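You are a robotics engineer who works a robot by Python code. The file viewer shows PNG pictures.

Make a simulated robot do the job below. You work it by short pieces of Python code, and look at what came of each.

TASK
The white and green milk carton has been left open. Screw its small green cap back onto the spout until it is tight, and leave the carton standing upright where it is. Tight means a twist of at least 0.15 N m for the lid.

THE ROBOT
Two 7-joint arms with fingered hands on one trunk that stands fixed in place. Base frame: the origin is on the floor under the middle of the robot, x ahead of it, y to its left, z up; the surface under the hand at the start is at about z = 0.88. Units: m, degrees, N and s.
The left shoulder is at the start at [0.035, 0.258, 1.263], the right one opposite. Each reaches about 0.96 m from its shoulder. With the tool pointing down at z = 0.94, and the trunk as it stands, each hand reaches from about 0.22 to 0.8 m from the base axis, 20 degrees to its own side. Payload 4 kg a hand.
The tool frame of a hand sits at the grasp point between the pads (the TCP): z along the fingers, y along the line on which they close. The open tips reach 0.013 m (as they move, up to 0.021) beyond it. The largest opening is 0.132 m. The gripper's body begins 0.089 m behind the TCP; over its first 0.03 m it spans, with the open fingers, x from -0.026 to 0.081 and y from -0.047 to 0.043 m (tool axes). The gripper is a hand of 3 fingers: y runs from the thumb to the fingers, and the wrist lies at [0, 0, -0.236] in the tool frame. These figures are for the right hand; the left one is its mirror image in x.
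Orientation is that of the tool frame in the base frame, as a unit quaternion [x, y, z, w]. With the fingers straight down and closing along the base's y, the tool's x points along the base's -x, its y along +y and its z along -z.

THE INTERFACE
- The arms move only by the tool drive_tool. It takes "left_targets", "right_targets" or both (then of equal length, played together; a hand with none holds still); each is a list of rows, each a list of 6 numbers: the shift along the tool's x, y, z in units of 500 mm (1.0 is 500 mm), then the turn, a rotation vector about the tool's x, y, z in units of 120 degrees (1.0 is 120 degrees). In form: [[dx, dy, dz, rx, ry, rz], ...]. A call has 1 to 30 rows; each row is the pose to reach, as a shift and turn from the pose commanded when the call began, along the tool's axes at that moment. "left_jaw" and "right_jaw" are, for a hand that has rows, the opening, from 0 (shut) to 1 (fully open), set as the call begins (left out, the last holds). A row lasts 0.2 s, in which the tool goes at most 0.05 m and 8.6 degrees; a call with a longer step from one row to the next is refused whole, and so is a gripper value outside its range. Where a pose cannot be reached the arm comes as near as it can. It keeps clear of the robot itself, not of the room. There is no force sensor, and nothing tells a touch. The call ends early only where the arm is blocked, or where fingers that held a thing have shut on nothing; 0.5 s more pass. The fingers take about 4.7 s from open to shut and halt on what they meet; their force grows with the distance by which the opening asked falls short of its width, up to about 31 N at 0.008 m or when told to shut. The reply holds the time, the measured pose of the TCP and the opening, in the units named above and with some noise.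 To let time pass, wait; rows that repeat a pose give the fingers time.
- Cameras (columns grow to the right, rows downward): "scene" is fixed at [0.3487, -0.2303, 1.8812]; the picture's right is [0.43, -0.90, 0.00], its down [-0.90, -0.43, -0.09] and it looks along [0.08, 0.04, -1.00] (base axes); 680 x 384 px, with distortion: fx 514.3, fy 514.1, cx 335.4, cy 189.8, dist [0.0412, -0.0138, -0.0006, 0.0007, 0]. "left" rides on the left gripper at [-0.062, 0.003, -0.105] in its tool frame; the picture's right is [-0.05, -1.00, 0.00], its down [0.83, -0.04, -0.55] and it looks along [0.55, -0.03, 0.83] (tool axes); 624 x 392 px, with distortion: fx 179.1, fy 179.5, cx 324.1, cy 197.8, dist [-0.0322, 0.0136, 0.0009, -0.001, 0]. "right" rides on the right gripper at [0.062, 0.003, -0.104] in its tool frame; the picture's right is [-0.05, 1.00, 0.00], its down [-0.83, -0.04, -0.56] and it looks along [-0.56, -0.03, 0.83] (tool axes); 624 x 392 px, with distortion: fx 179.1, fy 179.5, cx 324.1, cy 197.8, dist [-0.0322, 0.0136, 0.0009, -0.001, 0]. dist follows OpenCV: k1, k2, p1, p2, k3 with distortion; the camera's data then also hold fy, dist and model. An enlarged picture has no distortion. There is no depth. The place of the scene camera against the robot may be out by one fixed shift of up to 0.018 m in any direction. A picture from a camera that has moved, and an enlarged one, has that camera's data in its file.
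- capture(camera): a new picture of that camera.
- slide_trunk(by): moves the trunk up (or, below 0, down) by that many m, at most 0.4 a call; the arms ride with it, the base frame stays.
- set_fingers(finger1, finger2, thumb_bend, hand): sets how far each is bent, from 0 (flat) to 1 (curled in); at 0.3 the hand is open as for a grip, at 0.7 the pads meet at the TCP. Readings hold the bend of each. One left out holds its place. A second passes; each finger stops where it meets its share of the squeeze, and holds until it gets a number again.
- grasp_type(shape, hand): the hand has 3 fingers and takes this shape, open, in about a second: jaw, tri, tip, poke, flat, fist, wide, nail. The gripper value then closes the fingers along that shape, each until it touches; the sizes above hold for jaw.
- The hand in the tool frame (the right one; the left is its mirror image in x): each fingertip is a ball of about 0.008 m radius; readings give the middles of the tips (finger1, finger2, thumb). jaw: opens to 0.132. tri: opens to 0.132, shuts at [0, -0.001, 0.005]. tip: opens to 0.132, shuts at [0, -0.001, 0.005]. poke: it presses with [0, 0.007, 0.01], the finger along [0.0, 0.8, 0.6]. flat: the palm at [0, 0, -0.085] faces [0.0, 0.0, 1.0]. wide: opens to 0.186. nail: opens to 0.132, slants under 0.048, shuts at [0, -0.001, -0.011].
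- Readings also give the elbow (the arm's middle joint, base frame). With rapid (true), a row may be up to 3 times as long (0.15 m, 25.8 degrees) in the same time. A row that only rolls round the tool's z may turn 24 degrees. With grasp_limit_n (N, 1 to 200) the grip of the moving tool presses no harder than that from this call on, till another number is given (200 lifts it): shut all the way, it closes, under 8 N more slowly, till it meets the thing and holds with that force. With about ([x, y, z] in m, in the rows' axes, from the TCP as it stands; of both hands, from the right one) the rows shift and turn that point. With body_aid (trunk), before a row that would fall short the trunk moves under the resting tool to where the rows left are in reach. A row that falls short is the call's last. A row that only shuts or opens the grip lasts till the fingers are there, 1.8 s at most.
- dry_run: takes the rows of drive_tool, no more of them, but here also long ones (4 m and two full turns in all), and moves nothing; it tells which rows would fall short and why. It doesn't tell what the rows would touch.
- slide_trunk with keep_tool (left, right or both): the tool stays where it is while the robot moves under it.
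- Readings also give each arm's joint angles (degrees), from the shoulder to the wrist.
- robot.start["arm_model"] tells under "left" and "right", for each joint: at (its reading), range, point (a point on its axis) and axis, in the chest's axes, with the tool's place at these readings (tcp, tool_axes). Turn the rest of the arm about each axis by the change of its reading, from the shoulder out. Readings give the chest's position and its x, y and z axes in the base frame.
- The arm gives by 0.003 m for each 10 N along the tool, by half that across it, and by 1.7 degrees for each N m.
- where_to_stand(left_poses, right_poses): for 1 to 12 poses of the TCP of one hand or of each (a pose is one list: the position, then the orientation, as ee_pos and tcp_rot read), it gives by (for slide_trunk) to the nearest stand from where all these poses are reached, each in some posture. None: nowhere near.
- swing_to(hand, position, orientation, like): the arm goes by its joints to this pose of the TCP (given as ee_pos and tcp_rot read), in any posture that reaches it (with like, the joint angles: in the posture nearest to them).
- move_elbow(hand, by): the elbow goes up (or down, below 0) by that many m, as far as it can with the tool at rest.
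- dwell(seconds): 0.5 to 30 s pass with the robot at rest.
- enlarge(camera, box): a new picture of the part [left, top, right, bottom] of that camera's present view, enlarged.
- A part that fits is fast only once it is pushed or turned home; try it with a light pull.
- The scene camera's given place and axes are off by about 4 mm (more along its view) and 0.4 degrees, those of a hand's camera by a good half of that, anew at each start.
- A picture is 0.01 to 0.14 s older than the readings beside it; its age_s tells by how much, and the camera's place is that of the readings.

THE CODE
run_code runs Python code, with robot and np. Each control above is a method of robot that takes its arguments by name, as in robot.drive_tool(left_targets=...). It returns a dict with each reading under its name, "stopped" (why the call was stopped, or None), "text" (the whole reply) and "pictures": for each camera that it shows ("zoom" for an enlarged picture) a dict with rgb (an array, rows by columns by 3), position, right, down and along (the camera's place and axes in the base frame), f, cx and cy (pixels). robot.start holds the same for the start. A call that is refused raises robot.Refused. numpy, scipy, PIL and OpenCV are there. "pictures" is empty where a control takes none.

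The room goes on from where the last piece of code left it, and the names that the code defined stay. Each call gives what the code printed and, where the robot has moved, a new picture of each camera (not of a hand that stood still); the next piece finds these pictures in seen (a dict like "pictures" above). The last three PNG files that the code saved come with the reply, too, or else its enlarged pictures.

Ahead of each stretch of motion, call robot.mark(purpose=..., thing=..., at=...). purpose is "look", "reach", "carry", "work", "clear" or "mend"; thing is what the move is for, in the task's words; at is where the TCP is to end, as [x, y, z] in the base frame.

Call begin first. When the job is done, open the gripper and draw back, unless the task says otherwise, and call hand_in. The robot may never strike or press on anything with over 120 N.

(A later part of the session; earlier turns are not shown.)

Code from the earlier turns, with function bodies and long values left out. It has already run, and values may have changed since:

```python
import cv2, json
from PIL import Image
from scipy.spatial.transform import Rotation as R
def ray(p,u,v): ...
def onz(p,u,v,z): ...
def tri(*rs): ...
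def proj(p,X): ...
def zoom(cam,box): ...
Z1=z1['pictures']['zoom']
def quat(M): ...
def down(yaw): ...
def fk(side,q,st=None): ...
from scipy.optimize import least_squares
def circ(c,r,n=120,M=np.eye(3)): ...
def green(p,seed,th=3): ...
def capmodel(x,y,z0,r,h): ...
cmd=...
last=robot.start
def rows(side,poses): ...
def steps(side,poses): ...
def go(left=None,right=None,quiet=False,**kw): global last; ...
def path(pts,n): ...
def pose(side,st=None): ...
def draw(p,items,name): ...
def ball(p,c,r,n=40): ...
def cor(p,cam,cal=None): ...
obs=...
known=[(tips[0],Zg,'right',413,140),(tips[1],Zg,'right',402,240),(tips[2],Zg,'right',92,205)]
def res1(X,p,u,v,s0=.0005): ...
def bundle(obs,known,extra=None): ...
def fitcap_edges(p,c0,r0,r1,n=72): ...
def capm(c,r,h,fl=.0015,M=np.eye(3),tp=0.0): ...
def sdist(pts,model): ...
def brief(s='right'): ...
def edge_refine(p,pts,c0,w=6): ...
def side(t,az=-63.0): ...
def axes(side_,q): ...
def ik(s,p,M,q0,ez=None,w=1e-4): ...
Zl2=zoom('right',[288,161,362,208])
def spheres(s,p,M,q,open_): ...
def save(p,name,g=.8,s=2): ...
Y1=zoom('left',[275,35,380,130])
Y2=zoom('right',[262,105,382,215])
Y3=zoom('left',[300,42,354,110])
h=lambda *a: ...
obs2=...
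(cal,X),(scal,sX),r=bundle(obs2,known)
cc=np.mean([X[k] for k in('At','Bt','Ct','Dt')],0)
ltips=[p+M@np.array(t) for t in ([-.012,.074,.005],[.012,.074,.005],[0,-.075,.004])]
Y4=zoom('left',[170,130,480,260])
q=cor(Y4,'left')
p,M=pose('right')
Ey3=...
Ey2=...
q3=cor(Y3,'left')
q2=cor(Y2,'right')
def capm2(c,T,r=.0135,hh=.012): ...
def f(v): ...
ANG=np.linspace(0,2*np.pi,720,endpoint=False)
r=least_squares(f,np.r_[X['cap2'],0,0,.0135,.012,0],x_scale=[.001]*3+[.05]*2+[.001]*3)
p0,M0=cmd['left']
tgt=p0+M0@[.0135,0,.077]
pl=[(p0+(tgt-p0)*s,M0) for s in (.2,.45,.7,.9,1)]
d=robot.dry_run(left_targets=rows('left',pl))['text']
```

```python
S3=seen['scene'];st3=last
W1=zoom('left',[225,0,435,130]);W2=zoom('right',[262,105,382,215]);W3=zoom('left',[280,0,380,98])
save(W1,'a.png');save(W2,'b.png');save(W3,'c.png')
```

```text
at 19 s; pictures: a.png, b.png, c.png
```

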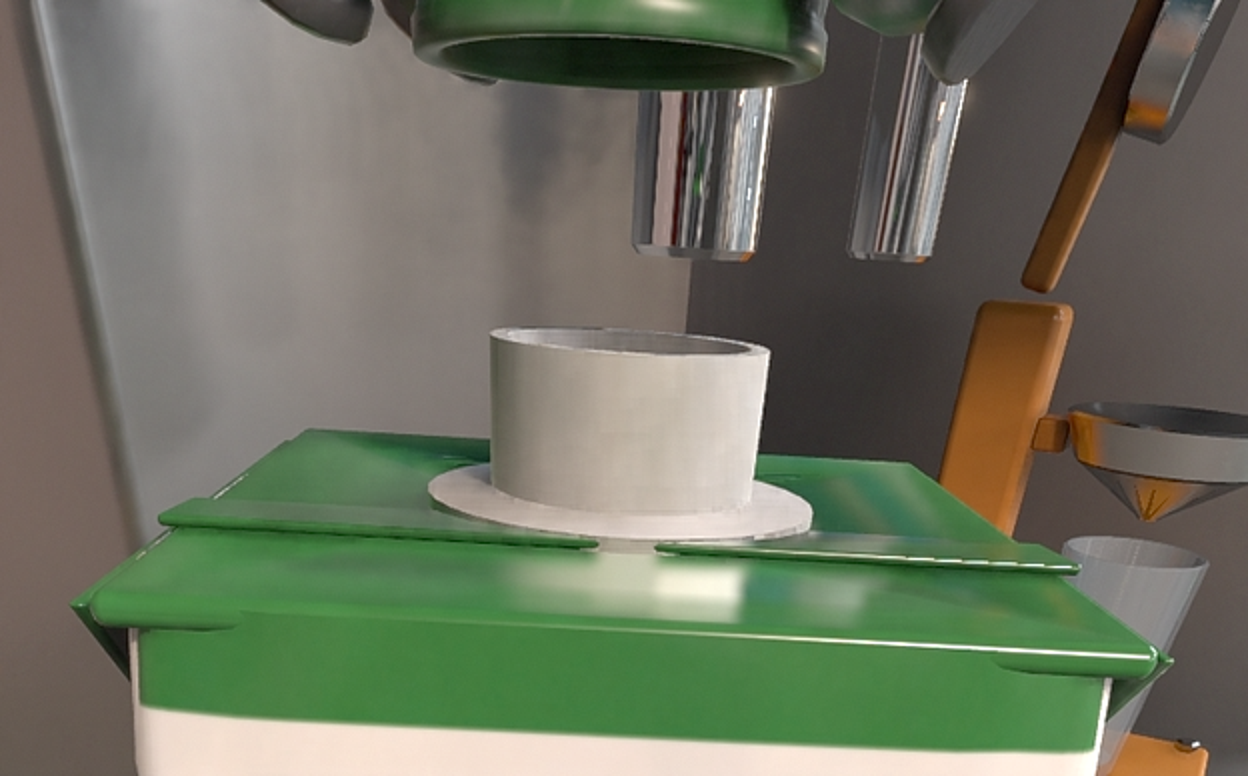

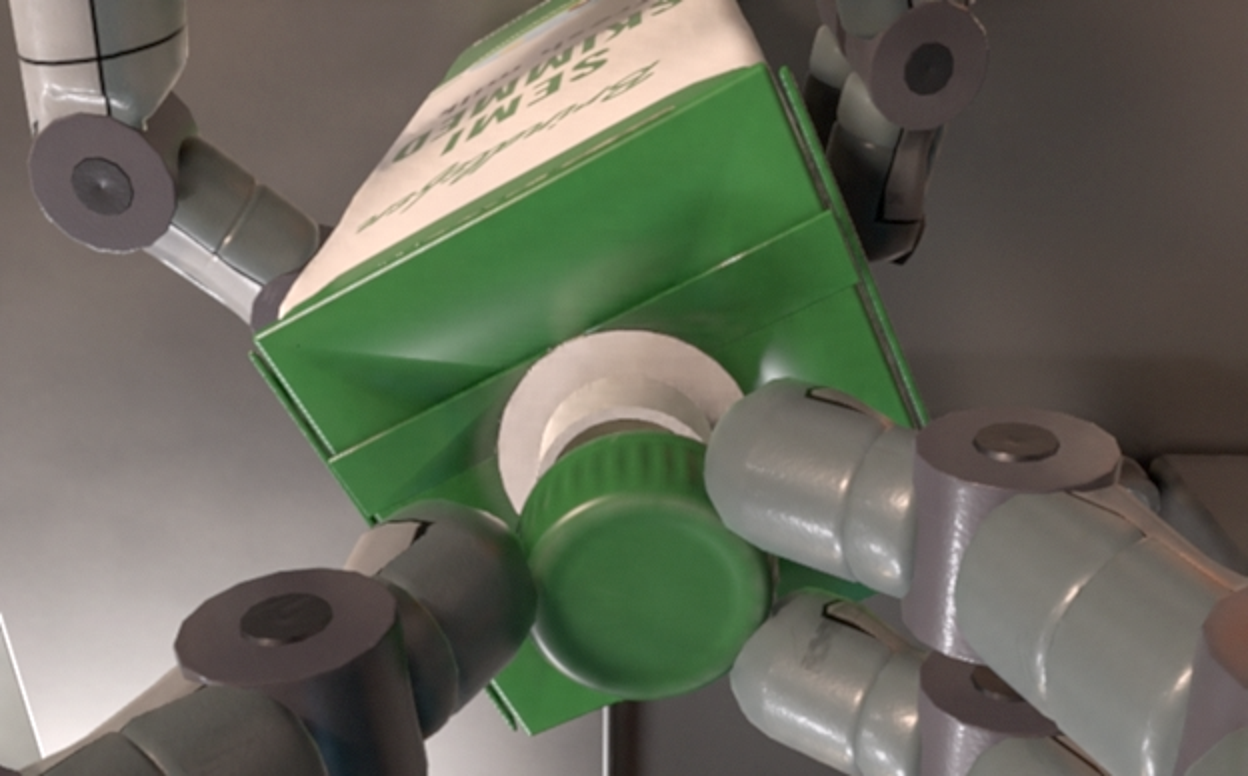

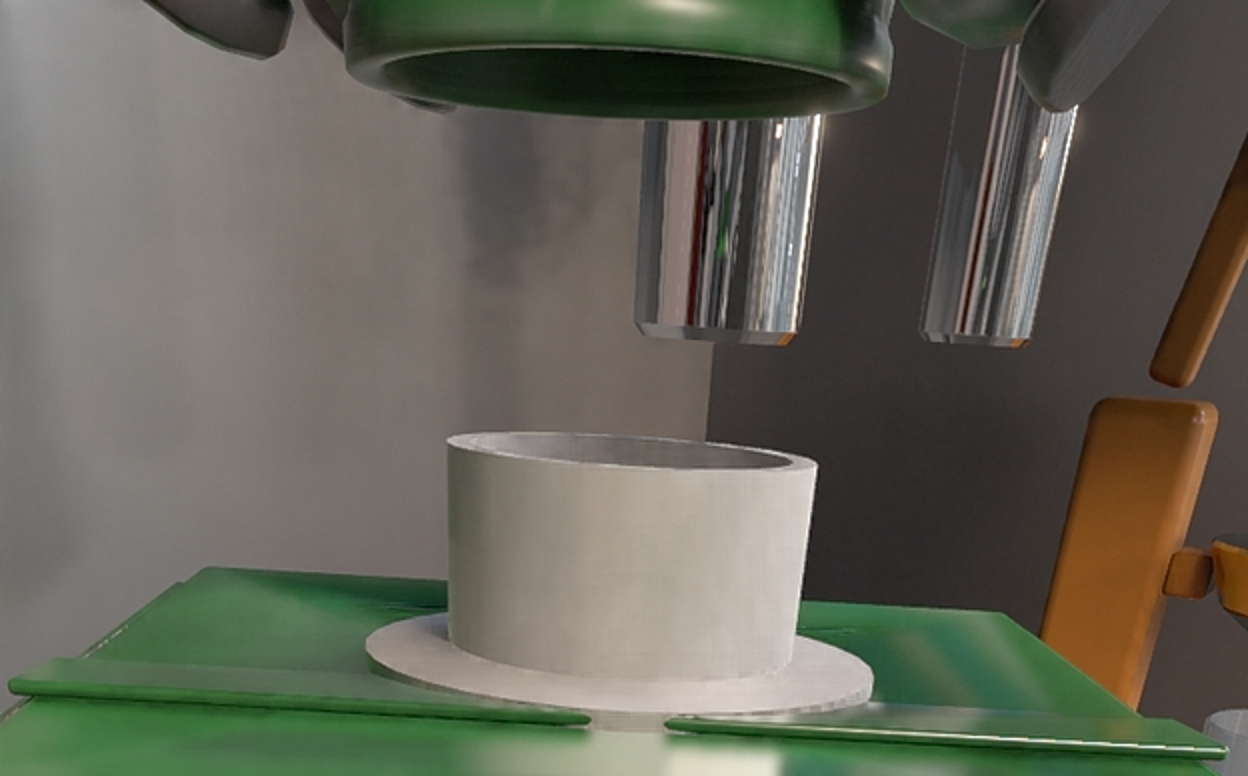

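```python
A=lambda *a:np.array(a,float)/2
spW=A((447,442),(448,520),(449,600),(817,464),(808,540),(798,620),(500,432),(600,433),(700,440),(780,450))
flW=A((365,646),(872,680),(620,712),(450,688),(780,709),(410,621),(840,648))
spY=A((488,498),(487,560),(487,610),(770,517),(765,575),(761,620),(560,478),(630,478),(700,486))
flY=A((421,645),(821,669),(620,709),(500,690),(740,703),(455,618),(790,637))
flR=A((498,445),(505,400),(535,362),(580,337),(630,329),(690,346),(730,378),(505,490))
spR=A((543,435),(570,397),(625,376),(680,393),(705,420))
cpW=A((345,45),(350,75),(400,95),(480,109),(560,116),(660,120),(760,119),(840,112),(885,97),(892,60))
cpR=Ey2-[1,.5]
def sh(p,d): q=dict(p);q['position']=p['position']+d;return q
qW,qY,qR_=cor(W3,'left'),cor(Y3,'left'),cor(W2,'right')
def f(v):
    T=R.from_rotvec([v[3],v[4],0]).as_matrix();m=capm2(v[:3],T,v[5],v[6])
    s=np.vstack([circ(v[7:10],v[10]),circ([v[7],v[8],v[11]],v[10])]);fl=np.vstack([circ([v[7],v[8],v[11]],v[12]),circ([v[7],v[8],v[11]-.0004],v[12])])
    a,b=sh(qW,v[13:16]),sh(qY,v[16:19])
    return np.r_[sdist(cpW,proj(a,m)),sdist(Ey3,proj(b,m)),sdist(cpR,proj(qR_,m)),sdist(spW,proj(a,s)),sdist(spY,proj(b,s)),sdist(spR,proj(qR_,s)),sdist(flW,proj(a,fl)),sdist(flY,proj(b,fl)),sdist(flR,proj(qR_,fl)),v[13:19]/.001]
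v0=np.r_[X['cap2'],0,0,.0135,.011,X['sp'],.0105,1.101,.016,np.zeros(6)]
r=least_squares(f,v0,x_scale=[.001]*3+[.05]*2+[.001]*14);v=r.x
print('cap',v[:3],np.degrees(v[3:5]),v[5:7],'spout',v[7:13],v[13:],r.fun.round(1))
T=R.from_rotvec([v[3],v[4],0]).as_matrix();cb=v[:3]-v[6]*T[:,2];SP=v[7:10].copy();FLZ=v[11]
p,M=pose('right');cb_tool=M.T@(cb-p);ax_tool=M.T@T[:,2]
print('cap bottom',cb,'to spout',SP-cb,'cb tool',cb_tool,ax_tool)
```

```text
cap [ 0.548  -0.3005  1.1379] [-0.0354  1.3095] [0.0137 0.0106] spout [ 0.5458 -0.3012  1.1131  0.0107  1.1033  0.0158] [-0.002  -0.0005 -0.0004  0.0002 -0.0005  0.0005] [-0.8  0.4 -0.5  0.1 -0.  -0.2 -0.2 -0.2  1.8  0.3  0.1 -0.  -0.5 -0.1
  0.6  0.4  1.   0.  -0.3 -0.7 -0.7  0.3  1.  -1.8 -0.4  0.1  0.1  0.5
  0.  -0.1  0.2 -0.5 -0.6  0.8  1.   0.3 -0.7 -2.2  0.4  0.3  0.1 -0.8
 -0.3 -0.  -0.5  0.2  0.4  0.5  0.6  0.5  0.1  0.6  0.9  1.  -0.6 -0.3
 -0.  -0.4 -1.7 -1.3 -1.1 -0.4  0.8 -0.7 -0.5 -0.6 -1.5 -2.9 -1.2  0.7
  1.2 -0.6 -1.  -1.9 -2.2 -0.7  0.1  2.   1.3  0.5  0.6 -0.2  0.1  0.4
 -2.  -0.5 -0.4  0.2 -0.5  0.5]
cap bottom [ 0.5477 -0.3005  1.1273] to spout [-0.0019 -0.0007 -0.0142] cb tool [0.0004 0.0027 0.0145] [ 0.0016  0.0286 -0.9996]
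at 19 s; pictures: none, as the robot has not moved
```

```python
robot.mark(purpose='carry',thing='small green cap',at=[.543,-.302,1.122])
p0,M0=cmd['right']
go(right=[(p0+[-.0019,-.0007,-.007],M0),(p0+[-.0019,-.0007,-.0128],M0)],quiet=True);brief();brief('left')
V1=zoom('left',[280,0,380,98]);V2=zoom('right',[285,135,365,210]);save(V1,'a.png');save(V2,'b.png')
```

```text
right t 19.9 pos [ 0.5439 -0.3027  1.1293] err mm [-0.2  2.   2.1] rot err [-0.33  0.15 -0.13] w 0.0198 tips [[0.0128, 0.016, 0.0055], [-0.0123, 0.0181, 0.0051], [0.0002, -0.0177, 0.0045]] q [-46.4, 128.7, 50.7, 89.1, -66.7, 83.7, -155.9] None
left t 19.9 pos [ 0.5443 -0.2974  1.0421] err mm [1.  1.2 0.9] rot err [-0.1   0.24 -0.01] w 0.0618 tips [[-0.0125, 0.0376, 0.0046], [0.0125, 0.0386, 0.005], [0.0002, -0.0406, 0.004]] q [64.8, 8.2, -76.6, 83.7, -152.1, 15.3, -57.8] None
at 20 s; pictures: scene, right, a.png, b.png
```

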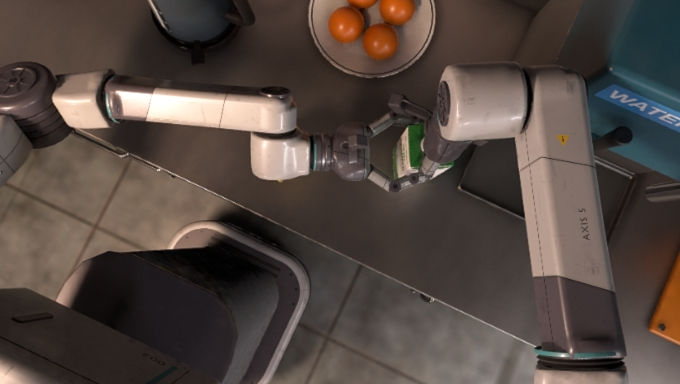

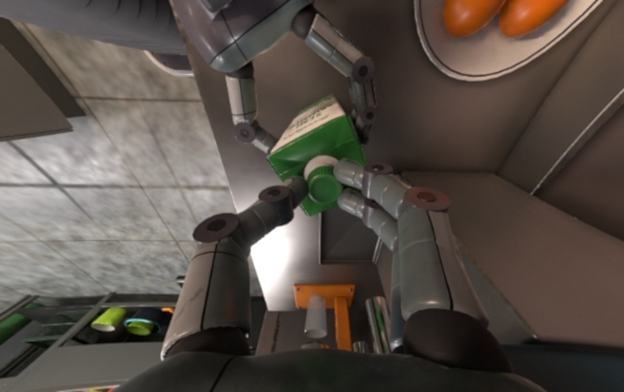

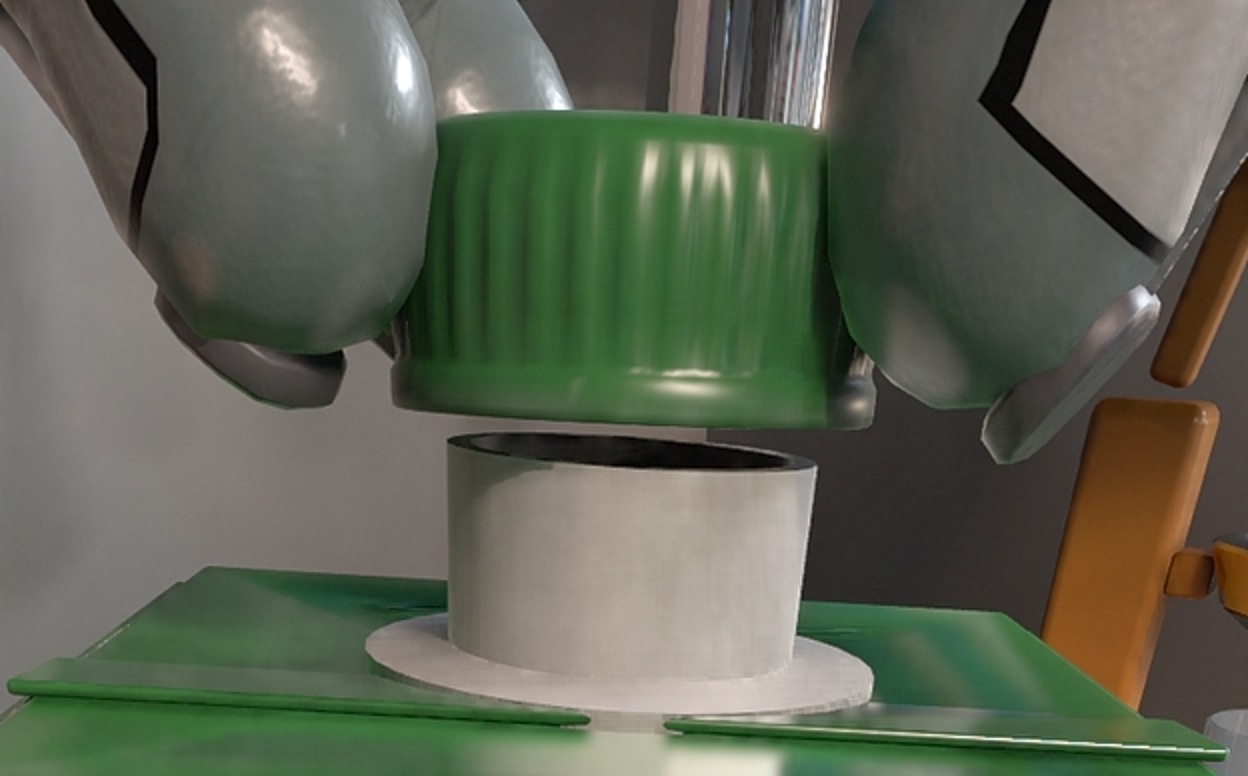

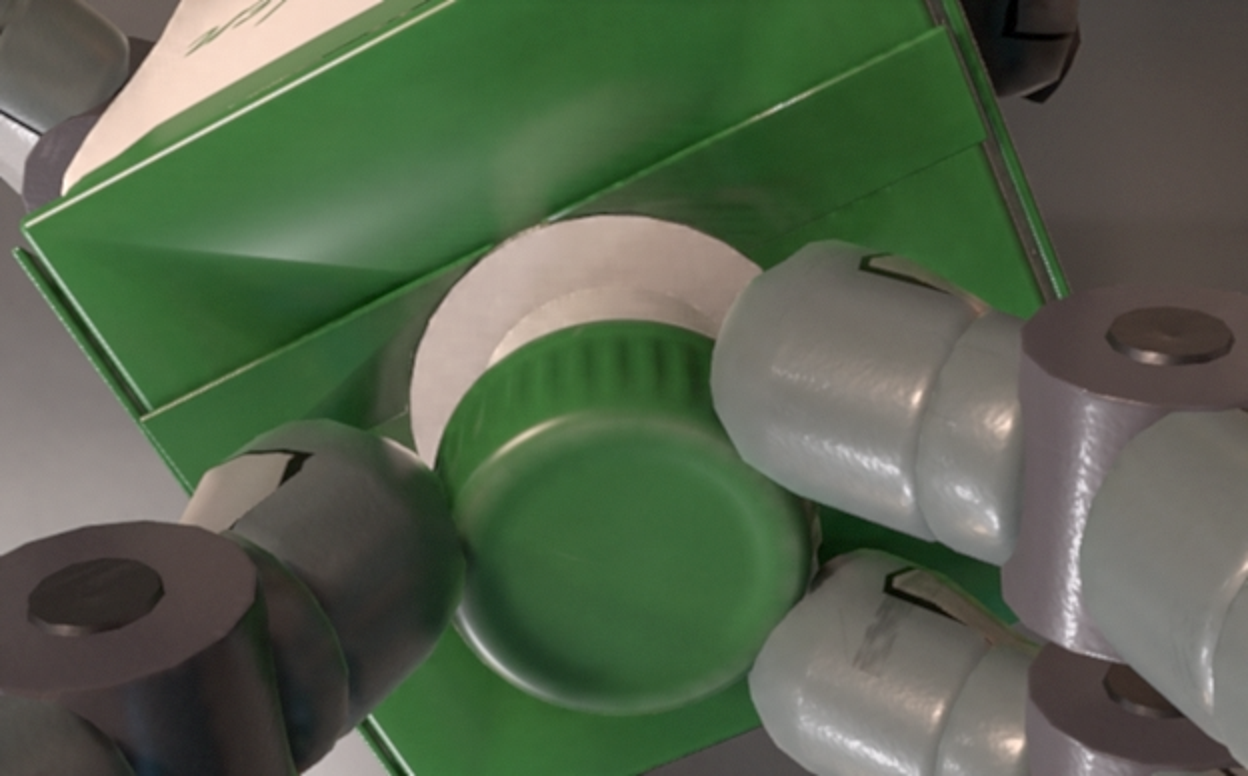

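```python
cpV=A((392,375),(393,400),(420,411),(520,419),(620,424),(740,429),(850,430),(872,420),(874,385),(480,113),(560,110),(640,112),(740,118),(810,126))
flV=A((411,400),(420,345),(455,285),(510,238),(570,217),(620,214),(690,226),(750,258),(418,445))
spV=A((492,360),(530,315),(580,290),(620,285),(670,295),(710,320))
cpV2=A((437,462),(452,410),(490,365),(550,332),(620,319),(680,326),(708,336),(820,520),(812,575),(740,680),(690,704),(625,714),(560,702),(500,672),(460,630))
a=sh(cor(V1,'left'),v[13:16]+W3['position']-V1['position']);b=cor(V2,'right');qLfix=a
s=np.vstack([circ(v[7:10],v[10]),circ([v[7],v[8],v[11]],v[10])]);fl=np.vstack([circ([v[7],v[8],v[11]],v[12]),circ([v[7],v[8],v[11]-.0004],v[12])])
def f2(w):
    m=capm2(w[:3],T,v[5],v[6]);bb=sh(b,w[3:6])
    return np.r_[sdist(cpV,proj(a,m)),sdist(cpV2,proj(bb,m)),sdist(flV,proj(bb,fl)),sdist(spV,proj(bb,s)),w[3:]/.002]
r=least_squares(f2,np.r_[v[:3]+[-.002,0,-.013],0,0,0],x_scale=.001);w=r.x
cb=w[:3]-v[6]*T[:,2];print(w,r.fun.round(1),'to spout',SP-cb)
```

```text
[ 0.5465 -0.3014  1.1256 -0.0001  0.0008 -0.0013] [-0.9  2.   3.3  2.9  2.8  3.5  4.5  2.1 -2.2  2.9  3.1  2.8  2.8  2.9
 -1.6  0.4  0.2 -0.8 -1.2 -1.2 -1.4  0.5 -1.8  0.7  0.6  0.3 -0.8 -0.1
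 -0.5  0.2  0.8  0.9  2.3  2.   1.   1.   0.9 -0.8 -1.1 -1.2 -0.4 -0.2
 -0.4 -1.2 -0.   0.4 -0.7] to spout [-0.0004  0.0002 -0.0019]
at 20 s; pictures: none, as the robot has not moved
```

```python
p0,M0=cmd['right'];pHover=p0.copy();mHover=pose('right')[0]
go(right=[(p0+[-.0003,.0001,-.004],M0),(p0+[-.0003,.0001,-.008],M0)],quiet=True);brief();brief('left')
U1=zoom('left',[280,0,380,98]);U2=zoom('right',[285,135,365,210]);save(U1,'a.png');save(U2,'b.png')
```

```text
right t 20.6 pos [ 0.5448 -0.3023  1.1212] err mm [1.  2.3 2. ] rot err [-0.41  0.23 -0.13] w 0.02 tips [[0.0128, 0.016, 0.0055], [-0.0115, 0.0178, 0.0032], [0.0002, -0.0175, 0.0037]] q [-46.8, 128.5, 50.4, 89.5, -67.0, 82.8, -155.7] None
left t 20.6 pos [ 0.5444 -0.2974  1.0421] err mm [1.1 1.2 0.9] rot err [-0.1   0.24 -0.01] w 0.0618 tips [[-0.0125, 0.0376, 0.0046], [0.0125, 0.0386, 0.005], [0.0002, -0.0406, 0.004]] q [64.8, 8.2, -76.6, 83.6, -152.1, 15.3, -57.8] None
at 21 s; pictures: scene, right, a.png, b.png
```

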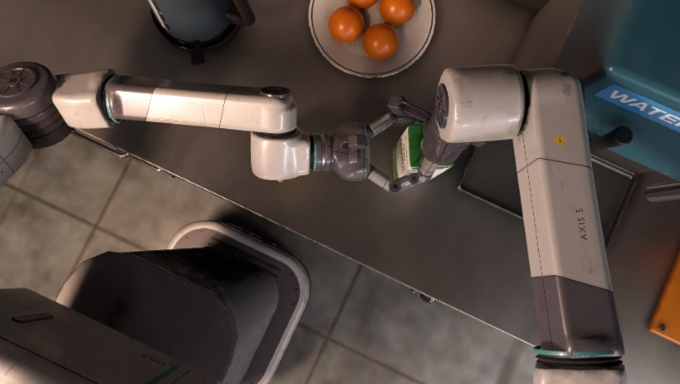

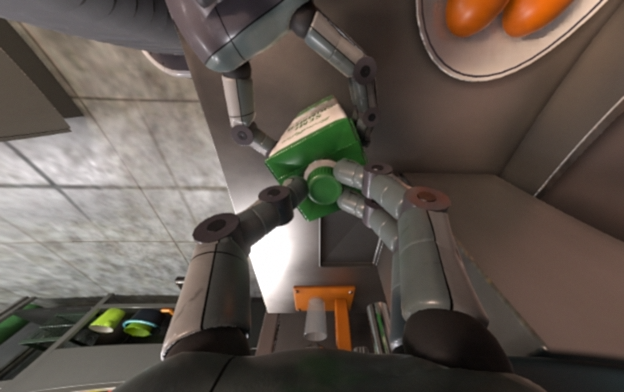

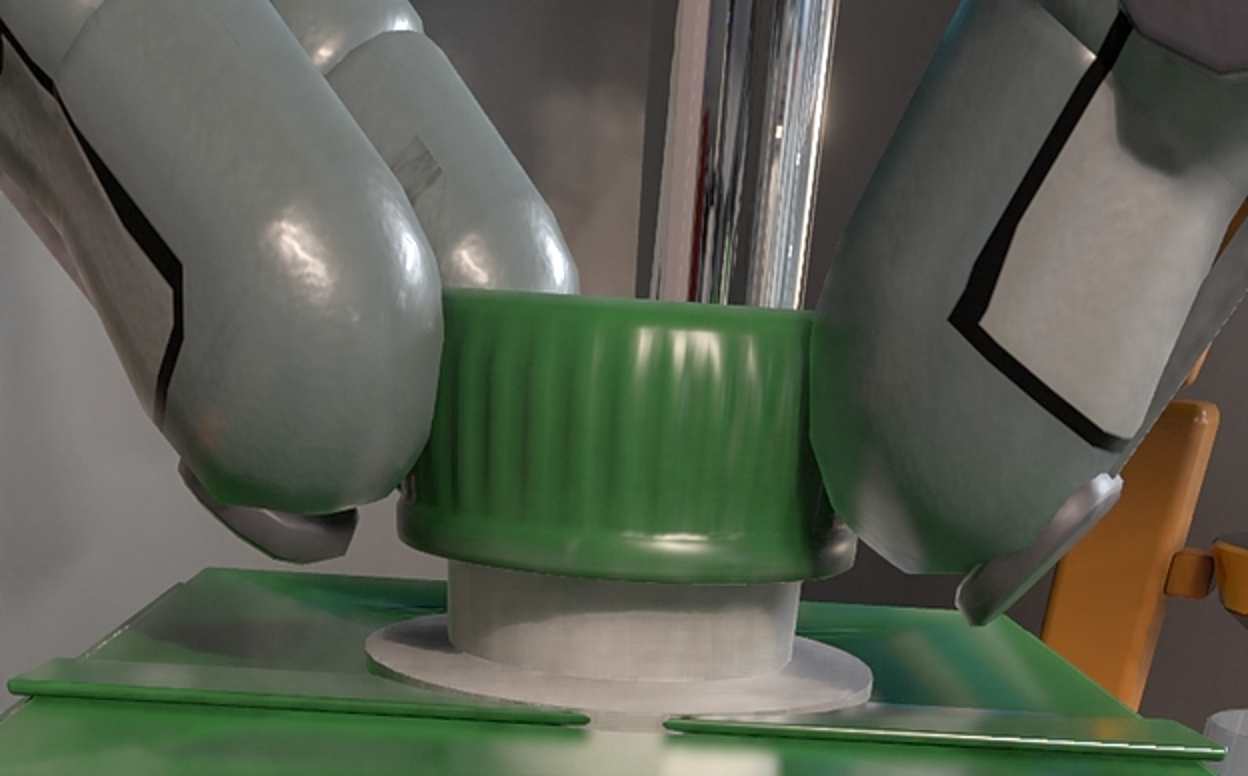

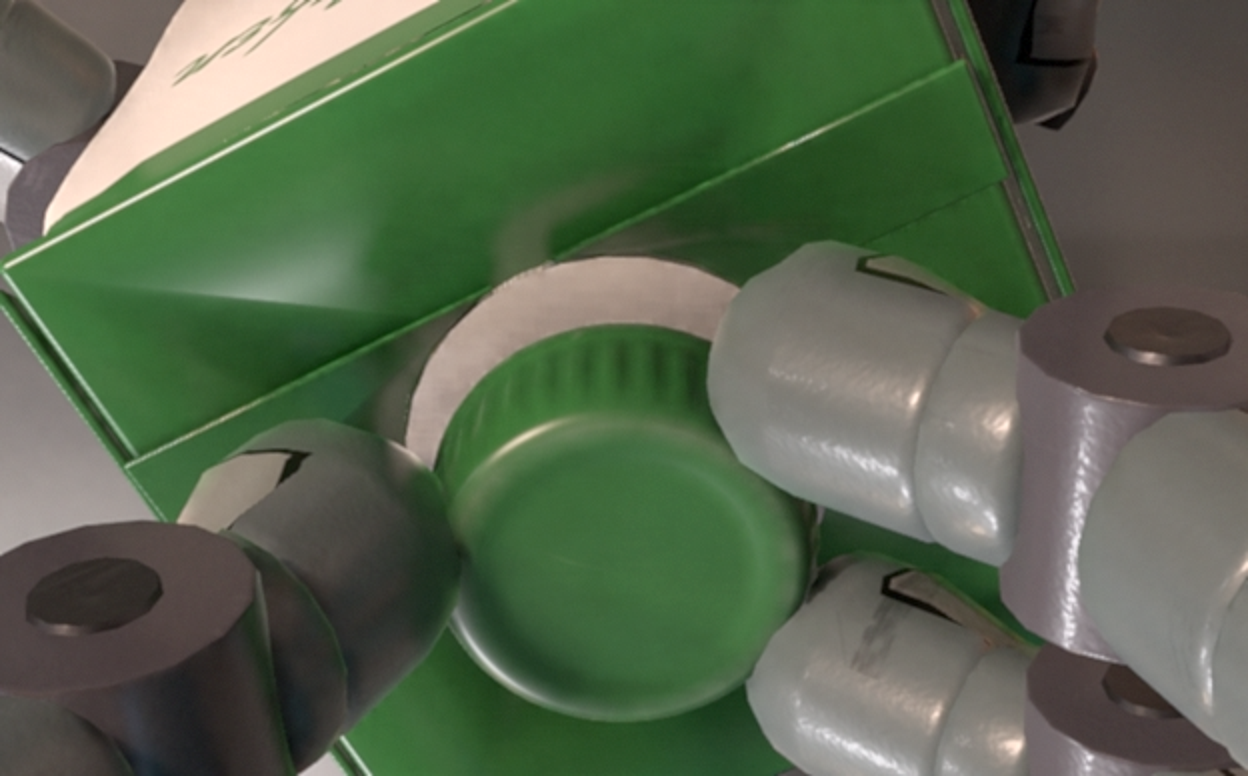

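```python
def capz(p):
    # height of the cap's lower front edge, from the left camera
    q=dict(qLfix);q.update({k:p[k] for k in('f','cx','cy')})
    im=p['rgb'].astype(float);g=(im[...,1]-im[...,0])/(im.sum(2)+10);out=[]
    for u in (270,290,310,330,350):
        col=g[:,u-2:u+3].mean(1);i=240
        while i<386 and col[i]>.06:i+=1
        o,d=ray(q,u,i);e=(o-SP)[:2];aa=d[:2]@d[:2];bb=e@d[:2];t=(-bb-np.sqrt(bb*bb-aa*(e@e-.0132**2)))/aa
        out.append(round(float((o+t*d)[2]-FLZ)*1000,2))
    return out
print(capz(U1))
AB=np.array([.0004,.0027,0.0]);turned=0
def screw(deg,dz,step=15,**kw):
    global last,turned
    n=int(np.ceil(abs(deg)/step));p0,M0=cmd['right']
    rw=[[0,0,dz*(i+1)/n/.5,0,0,deg*(i+1)/n/120] for i in range(n)]
    last=robot.drive_tool(right_targets=rw,about=[float(x) for x in AB],**kw)
    M1=M0@R.from_euler('z',deg,degrees=True).as_matrix();cmd['right']=(p0+M0@(AB+[0,0,dz])-M1@AB,M1);turned+=deg
    brief();brief('left')
def look():
    a=zoom('left',[280,0,380,98]);b=zoom('right',[285,135,365,210]);save(a,'a.png');save(b,'b.png');print(turned,capz(a));return a,b
robot.mark(purpose='work',thing='small green cap',at=[.546,-.301,1.118])
screw(120,.001)
T1=look()
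```

```text
[5.14, 5.07, 5.13, 7.28, 7.35]
right t 22.5 pos [ 0.5478 -0.3004  1.1211] err mm [0.5 1.  2.9] rot err [-0.11  0.03  0.13] w 0.0201 tips [[0.0122, 0.0161, 0.0037], [-0.0115, 0.0178, 0.0032], [0.0002, -0.0175, 0.0037]] q [-39.7, 134.1, 38.2, 89.0, -59.2, 77.4, -38.6] None
left t 22.5 pos [ 0.5432 -0.2955  1.043 ] err mm [-0.1  3.1  1.8] rot err [ 0.04  0.01 -0.05] w 0.0617 tips [[-0.0125, 0.0376, 0.0046], [0.0125, 0.0386, 0.005], [0.0002, -0.0406, 0.004]] q [64.9, 8.3, -76.7, 83.8, -152.0, 15.2, -57.8] None
120 [3.63, 3.65, 3.71, 5.75, 5.9]
at 23 s; pictures: scene, right, a.png, b.png
```

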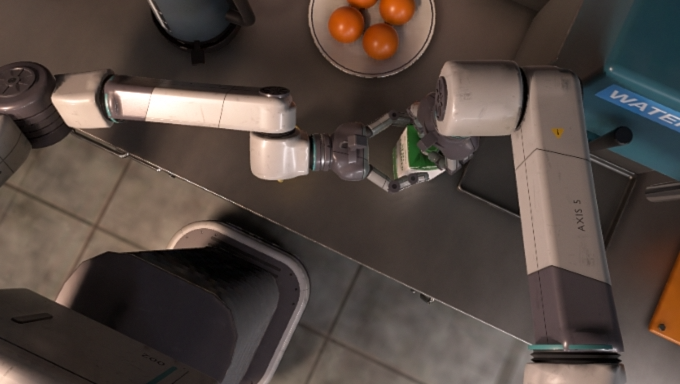

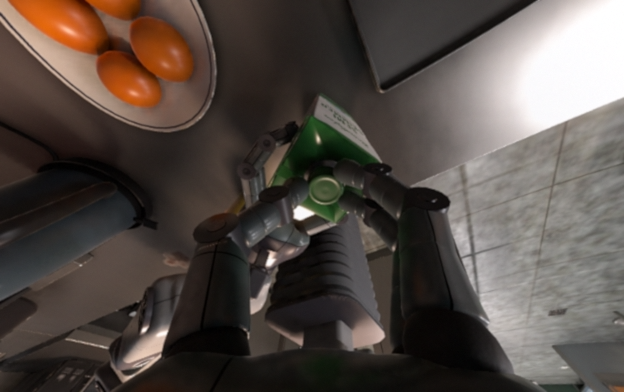

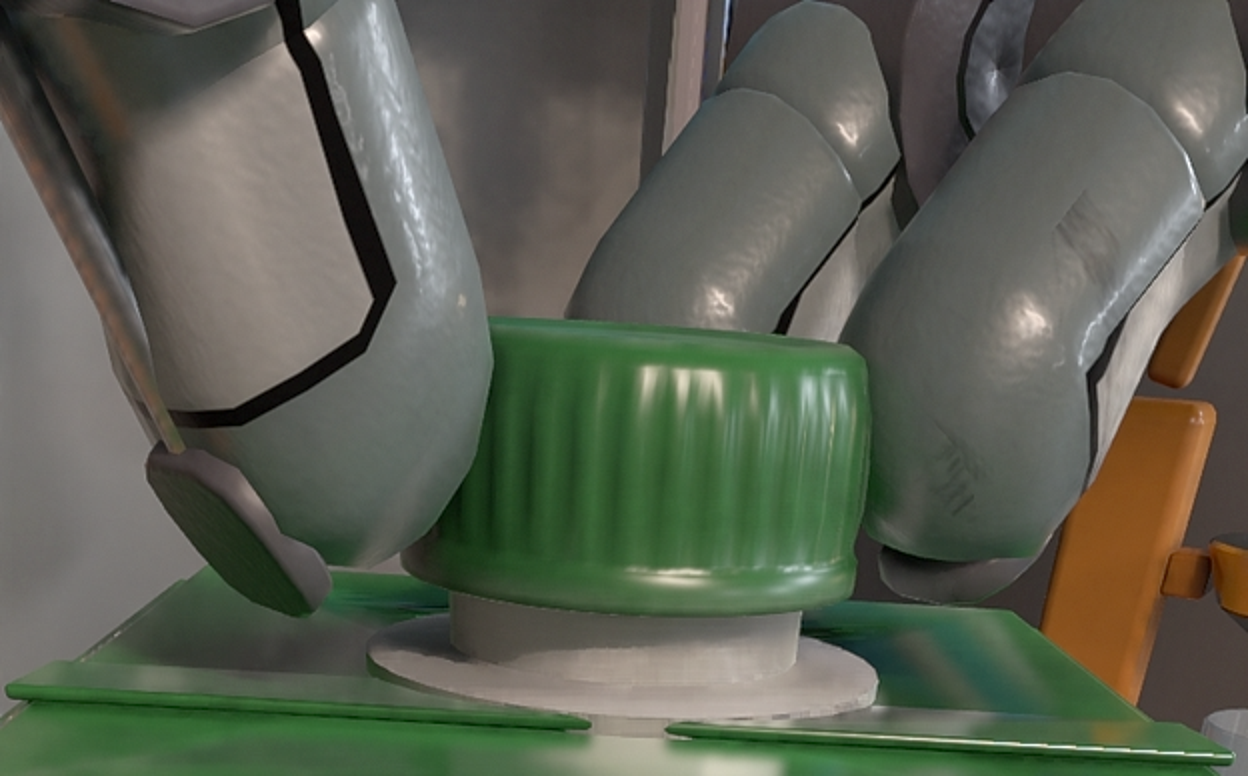

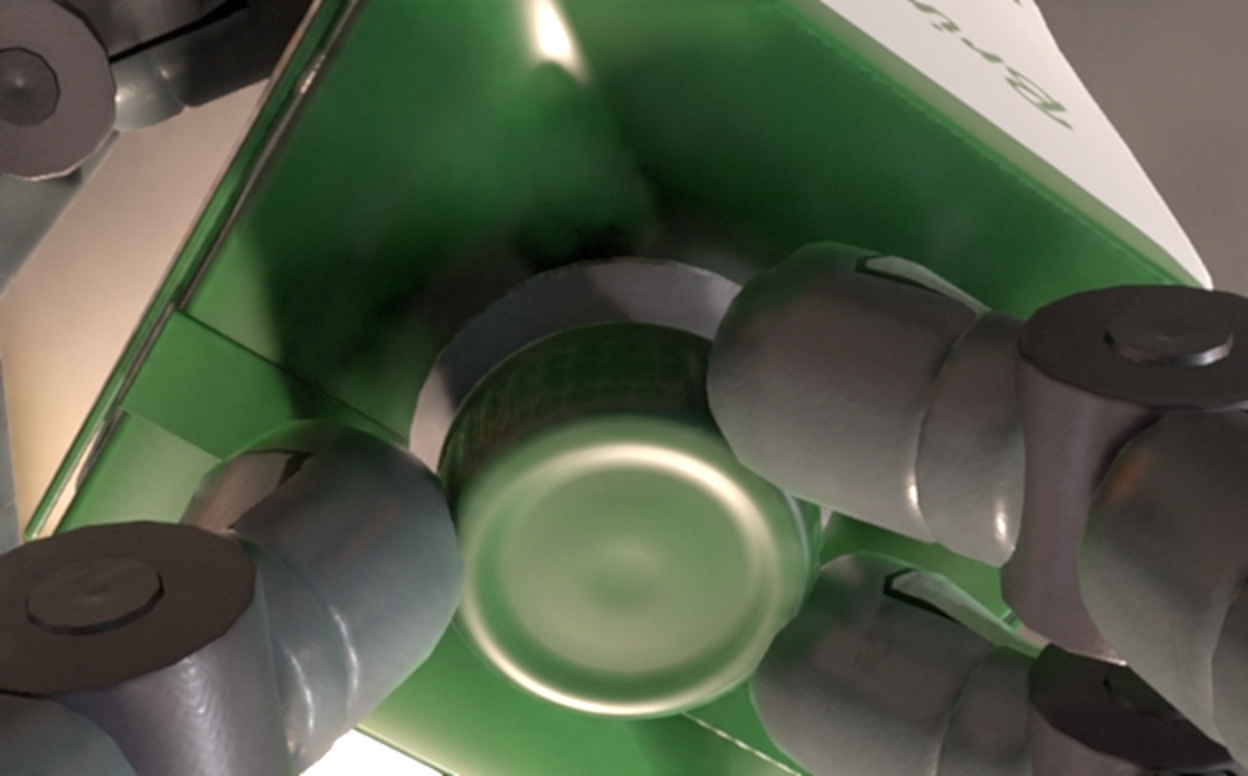

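```python
screw(150,.0015)
T2=look()
```

```text
right t 25.1 pos [ 0.5451 -0.3028  1.1192] err mm [-2.   3.9  2.5] rot err [ 0.11  0.23 -0.13] w 0.0197 tips [[0.0123, 0.0148, 0.0043], [-0.0115, 0.0178, 0.0032], [0.0002, -0.0175, 0.0037]] q [-35.8, 136.5, 31.4, 89.8, -54.9, 74.2, 108.8] None
left t 25.1 pos [ 0.5447 -0.2956  1.0434] err mm [1.4 3.  2.2] rot err [ 0.41  0.15 -0.11] w 0.0616 tips [[-0.0125, 0.0376, 0.0046], [0.0125, 0.0386, 0.005], [0.0002, -0.0406, 0.004]] q [65.3, 8.2, -77.1, 83.3, -151.6, 14.8, -57.7] None
270 [2.17, 2.29, 2.26, 5.32, 5.55]
at 25 s; pictures: scene, right, a.png, b.png
```

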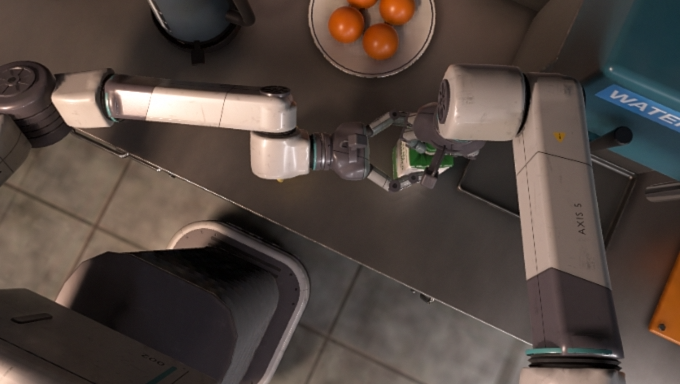

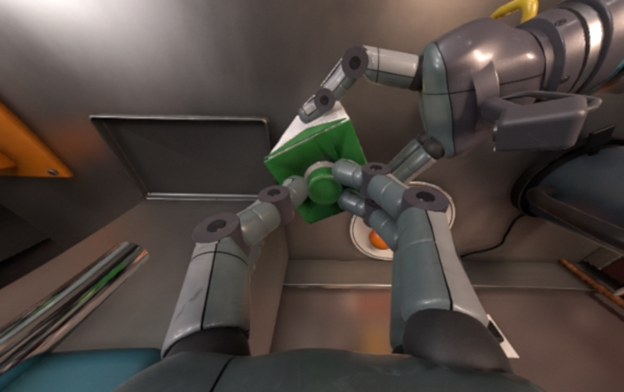

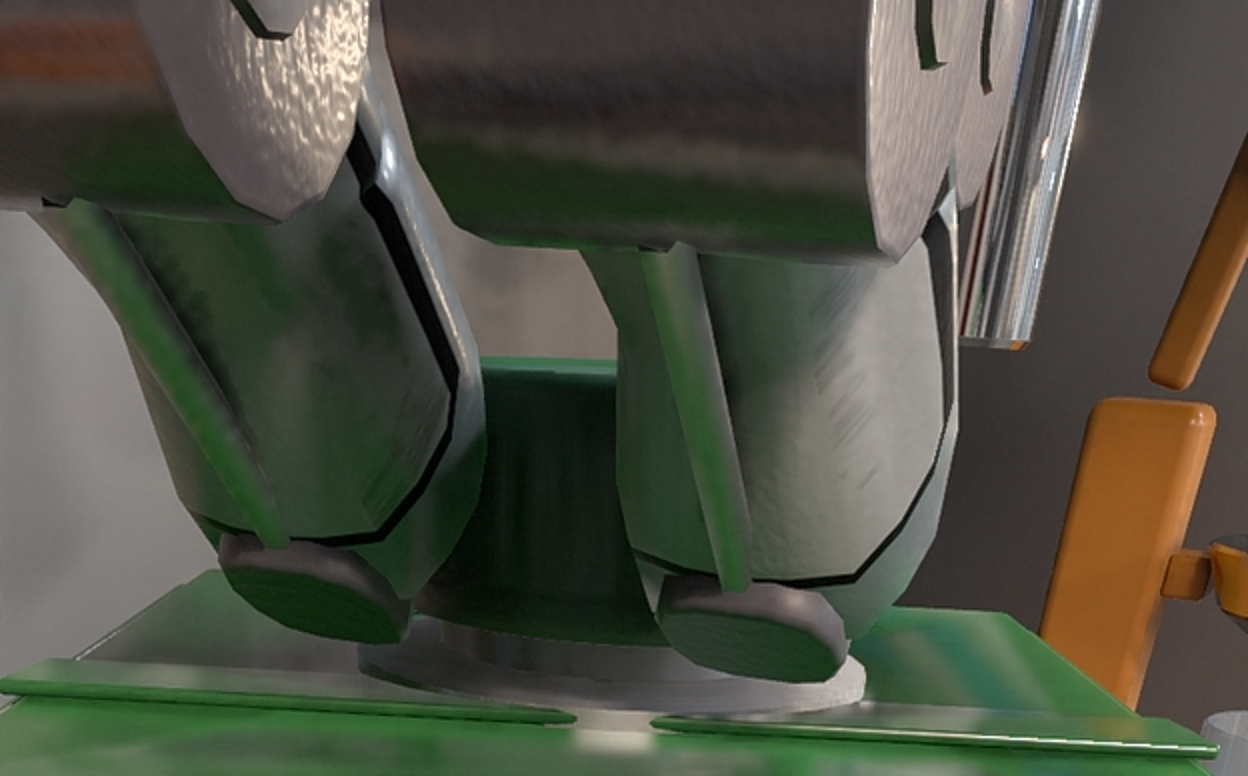

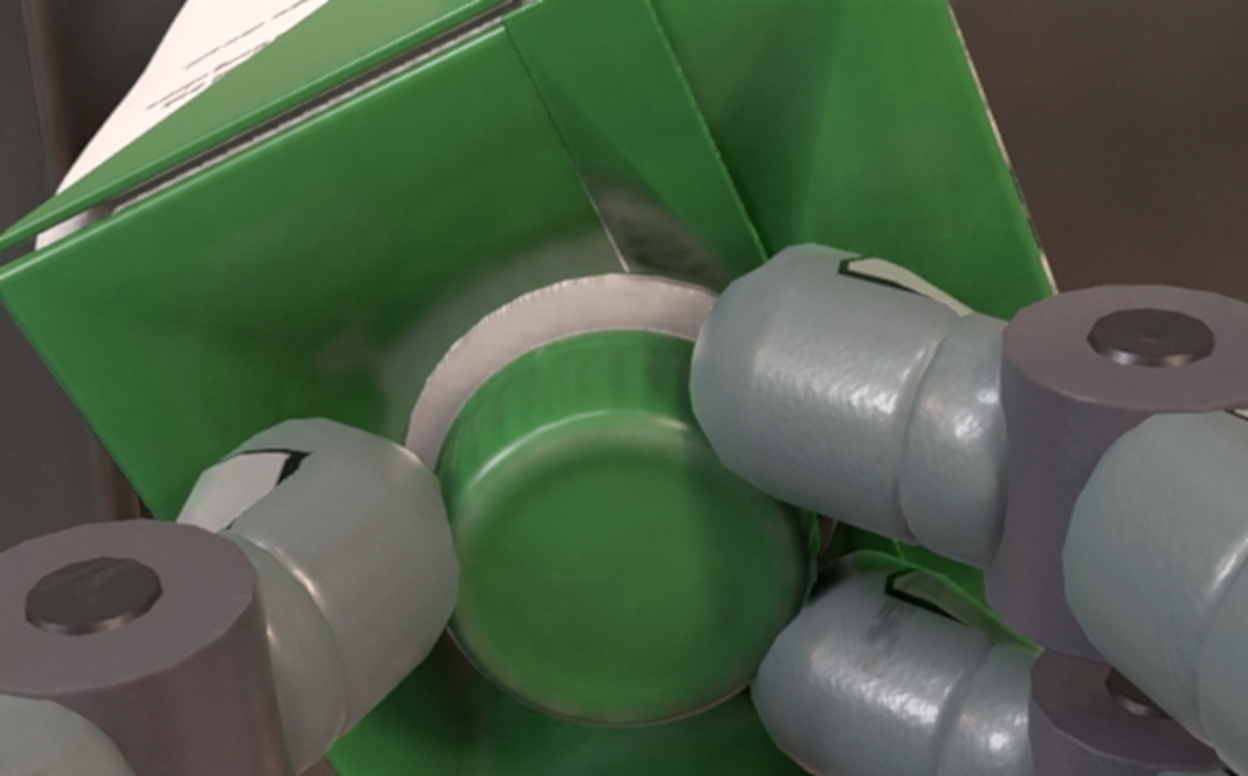

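```python
def toolcam(p,st=None):
    a,M=pose('right',st);q=cor(p,'right');q=dict(q);q['position']=M.T@(q['position']-a)
    for k in('right','down','along'):q[k]=M.T@q[k]
    return q
TC=toolcam(T2[1])
def topview(p,N=380,half=.015):
    q=dict(TC);q.update({k:p[k] for k in('f','cx','cy')})
    g=np.linspace(-half,half,N);yy,xx=np.meshgrid(g,-g)
    uv=proj(q,np.stack([xx.ravel()+.0003,yy.ravel()+.003,np.full(N*N,.004)],1)).reshape(N,N,2).astype(np.float32)
    im=cv2.remap(p['rgb'].astype(np.float32).mean(2),uv[...,0],uv[...,1],cv2.INTER_CUBIC)
    d=cv2.GaussianBlur(im,(0,0),1.3)-cv2.GaussianBlur(im,(0,0),6)
    return np.clip(128+d*22,0,255).astype(np.uint8)
def avgzoom(cam,box,n=4):
    zs=[zoom(cam,box) for i in range(n)];z=dict(zs[0]);z['rgb']=np.mean([a['rgb'] for a in zs],0);return z
C270=avgzoom('right',[288,161,362,208]);R270=seen['right'];L270=robot.capture(camera='left')['pictures']['left'];st270=last
Image.fromarray(np.hstack([topview(p) for p in (Zl2,U2,T1[1],C270)])).save('a.png')
```

```text
at 25 s; pictures: a.png
```

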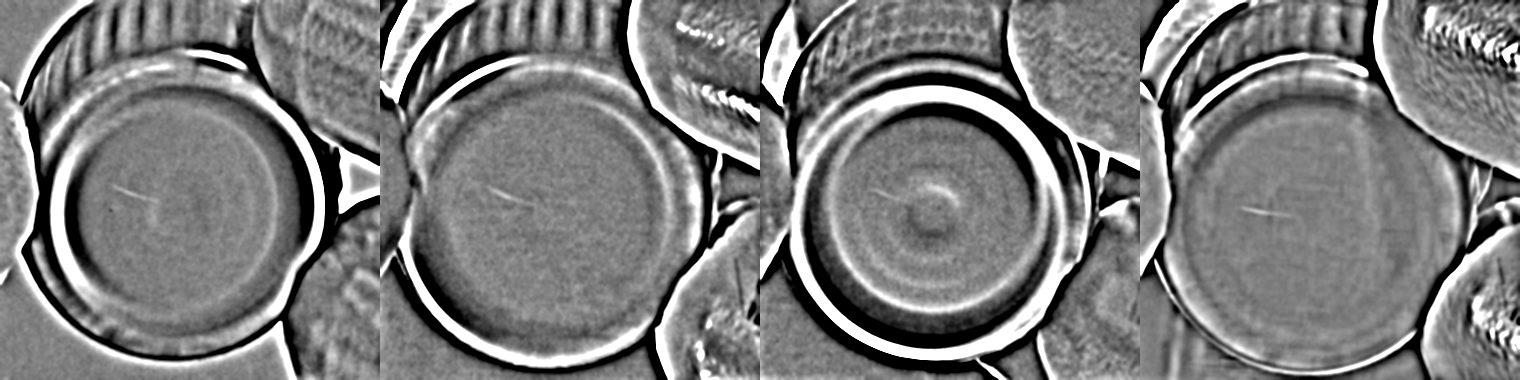

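```python
def screw2(angles,dz=0,**kw):
    global last,turned
    p0,M0=cmd['right'];deg=angles[-1]
    rw=[[0,0,dz*a/deg/.5,0,0,a/120] for a in angles]
    last=robot.drive_tool(right_targets=rw,about=[float(x) for x in AB],**kw)
    M1=M0@R.from_euler('z',deg,degrees=True).as_matrix();cmd['right']=(p0+M0@(AB+[0,0,dz])-M1@AB,M1);turned+=deg
    brief();brief('left')
screw2([0.5,2,5,10,15,20,25],dz=0.0,right_jaw=0.0,grasp_limit_n=26)
T3=look()
C295=avgzoom('right',[288,161,362,208]);L295=robot.capture(camera='left')['pictures']['left'];st295=last
Image.fromarray(np.hstack([topview(p) for p in (U2,C270,C295)])).save('c.png')
```

```text
right t 26.8 pos [ 0.5442 -0.3037  1.1191] err mm [-1.7  3.   2.4] rot err [-0.07  0.25 -0.27] w 0.0191 tips [[0.0118, 0.0122, 0.0031], [-0.0118, 0.019, 0.0046], [-0.0009, -0.0165, 0.0031]] q [-35.8, 136.2, 31.6, 90.1, -55.0, 74.3, 134.0] None
left t 26.8 pos [ 0.5448 -0.296   1.0435] err mm [1.5 2.6 2.3] rot err [ 0.33  0.19 -0.05] w 0.0616 tips [[-0.0117, 0.0393, 0.0046], [0.0125, 0.0391, 0.0049], [0.0002, -0.0396, 0.0038]] q [65.6, 8.2, -77.4, 83.1, -151.2, 14.5, -57.7] None
295 [2.08, 8.12, 9.39, 9.5, 9.58]
at 27 s; pictures: scene, right, a.png, b.png, c.png
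```

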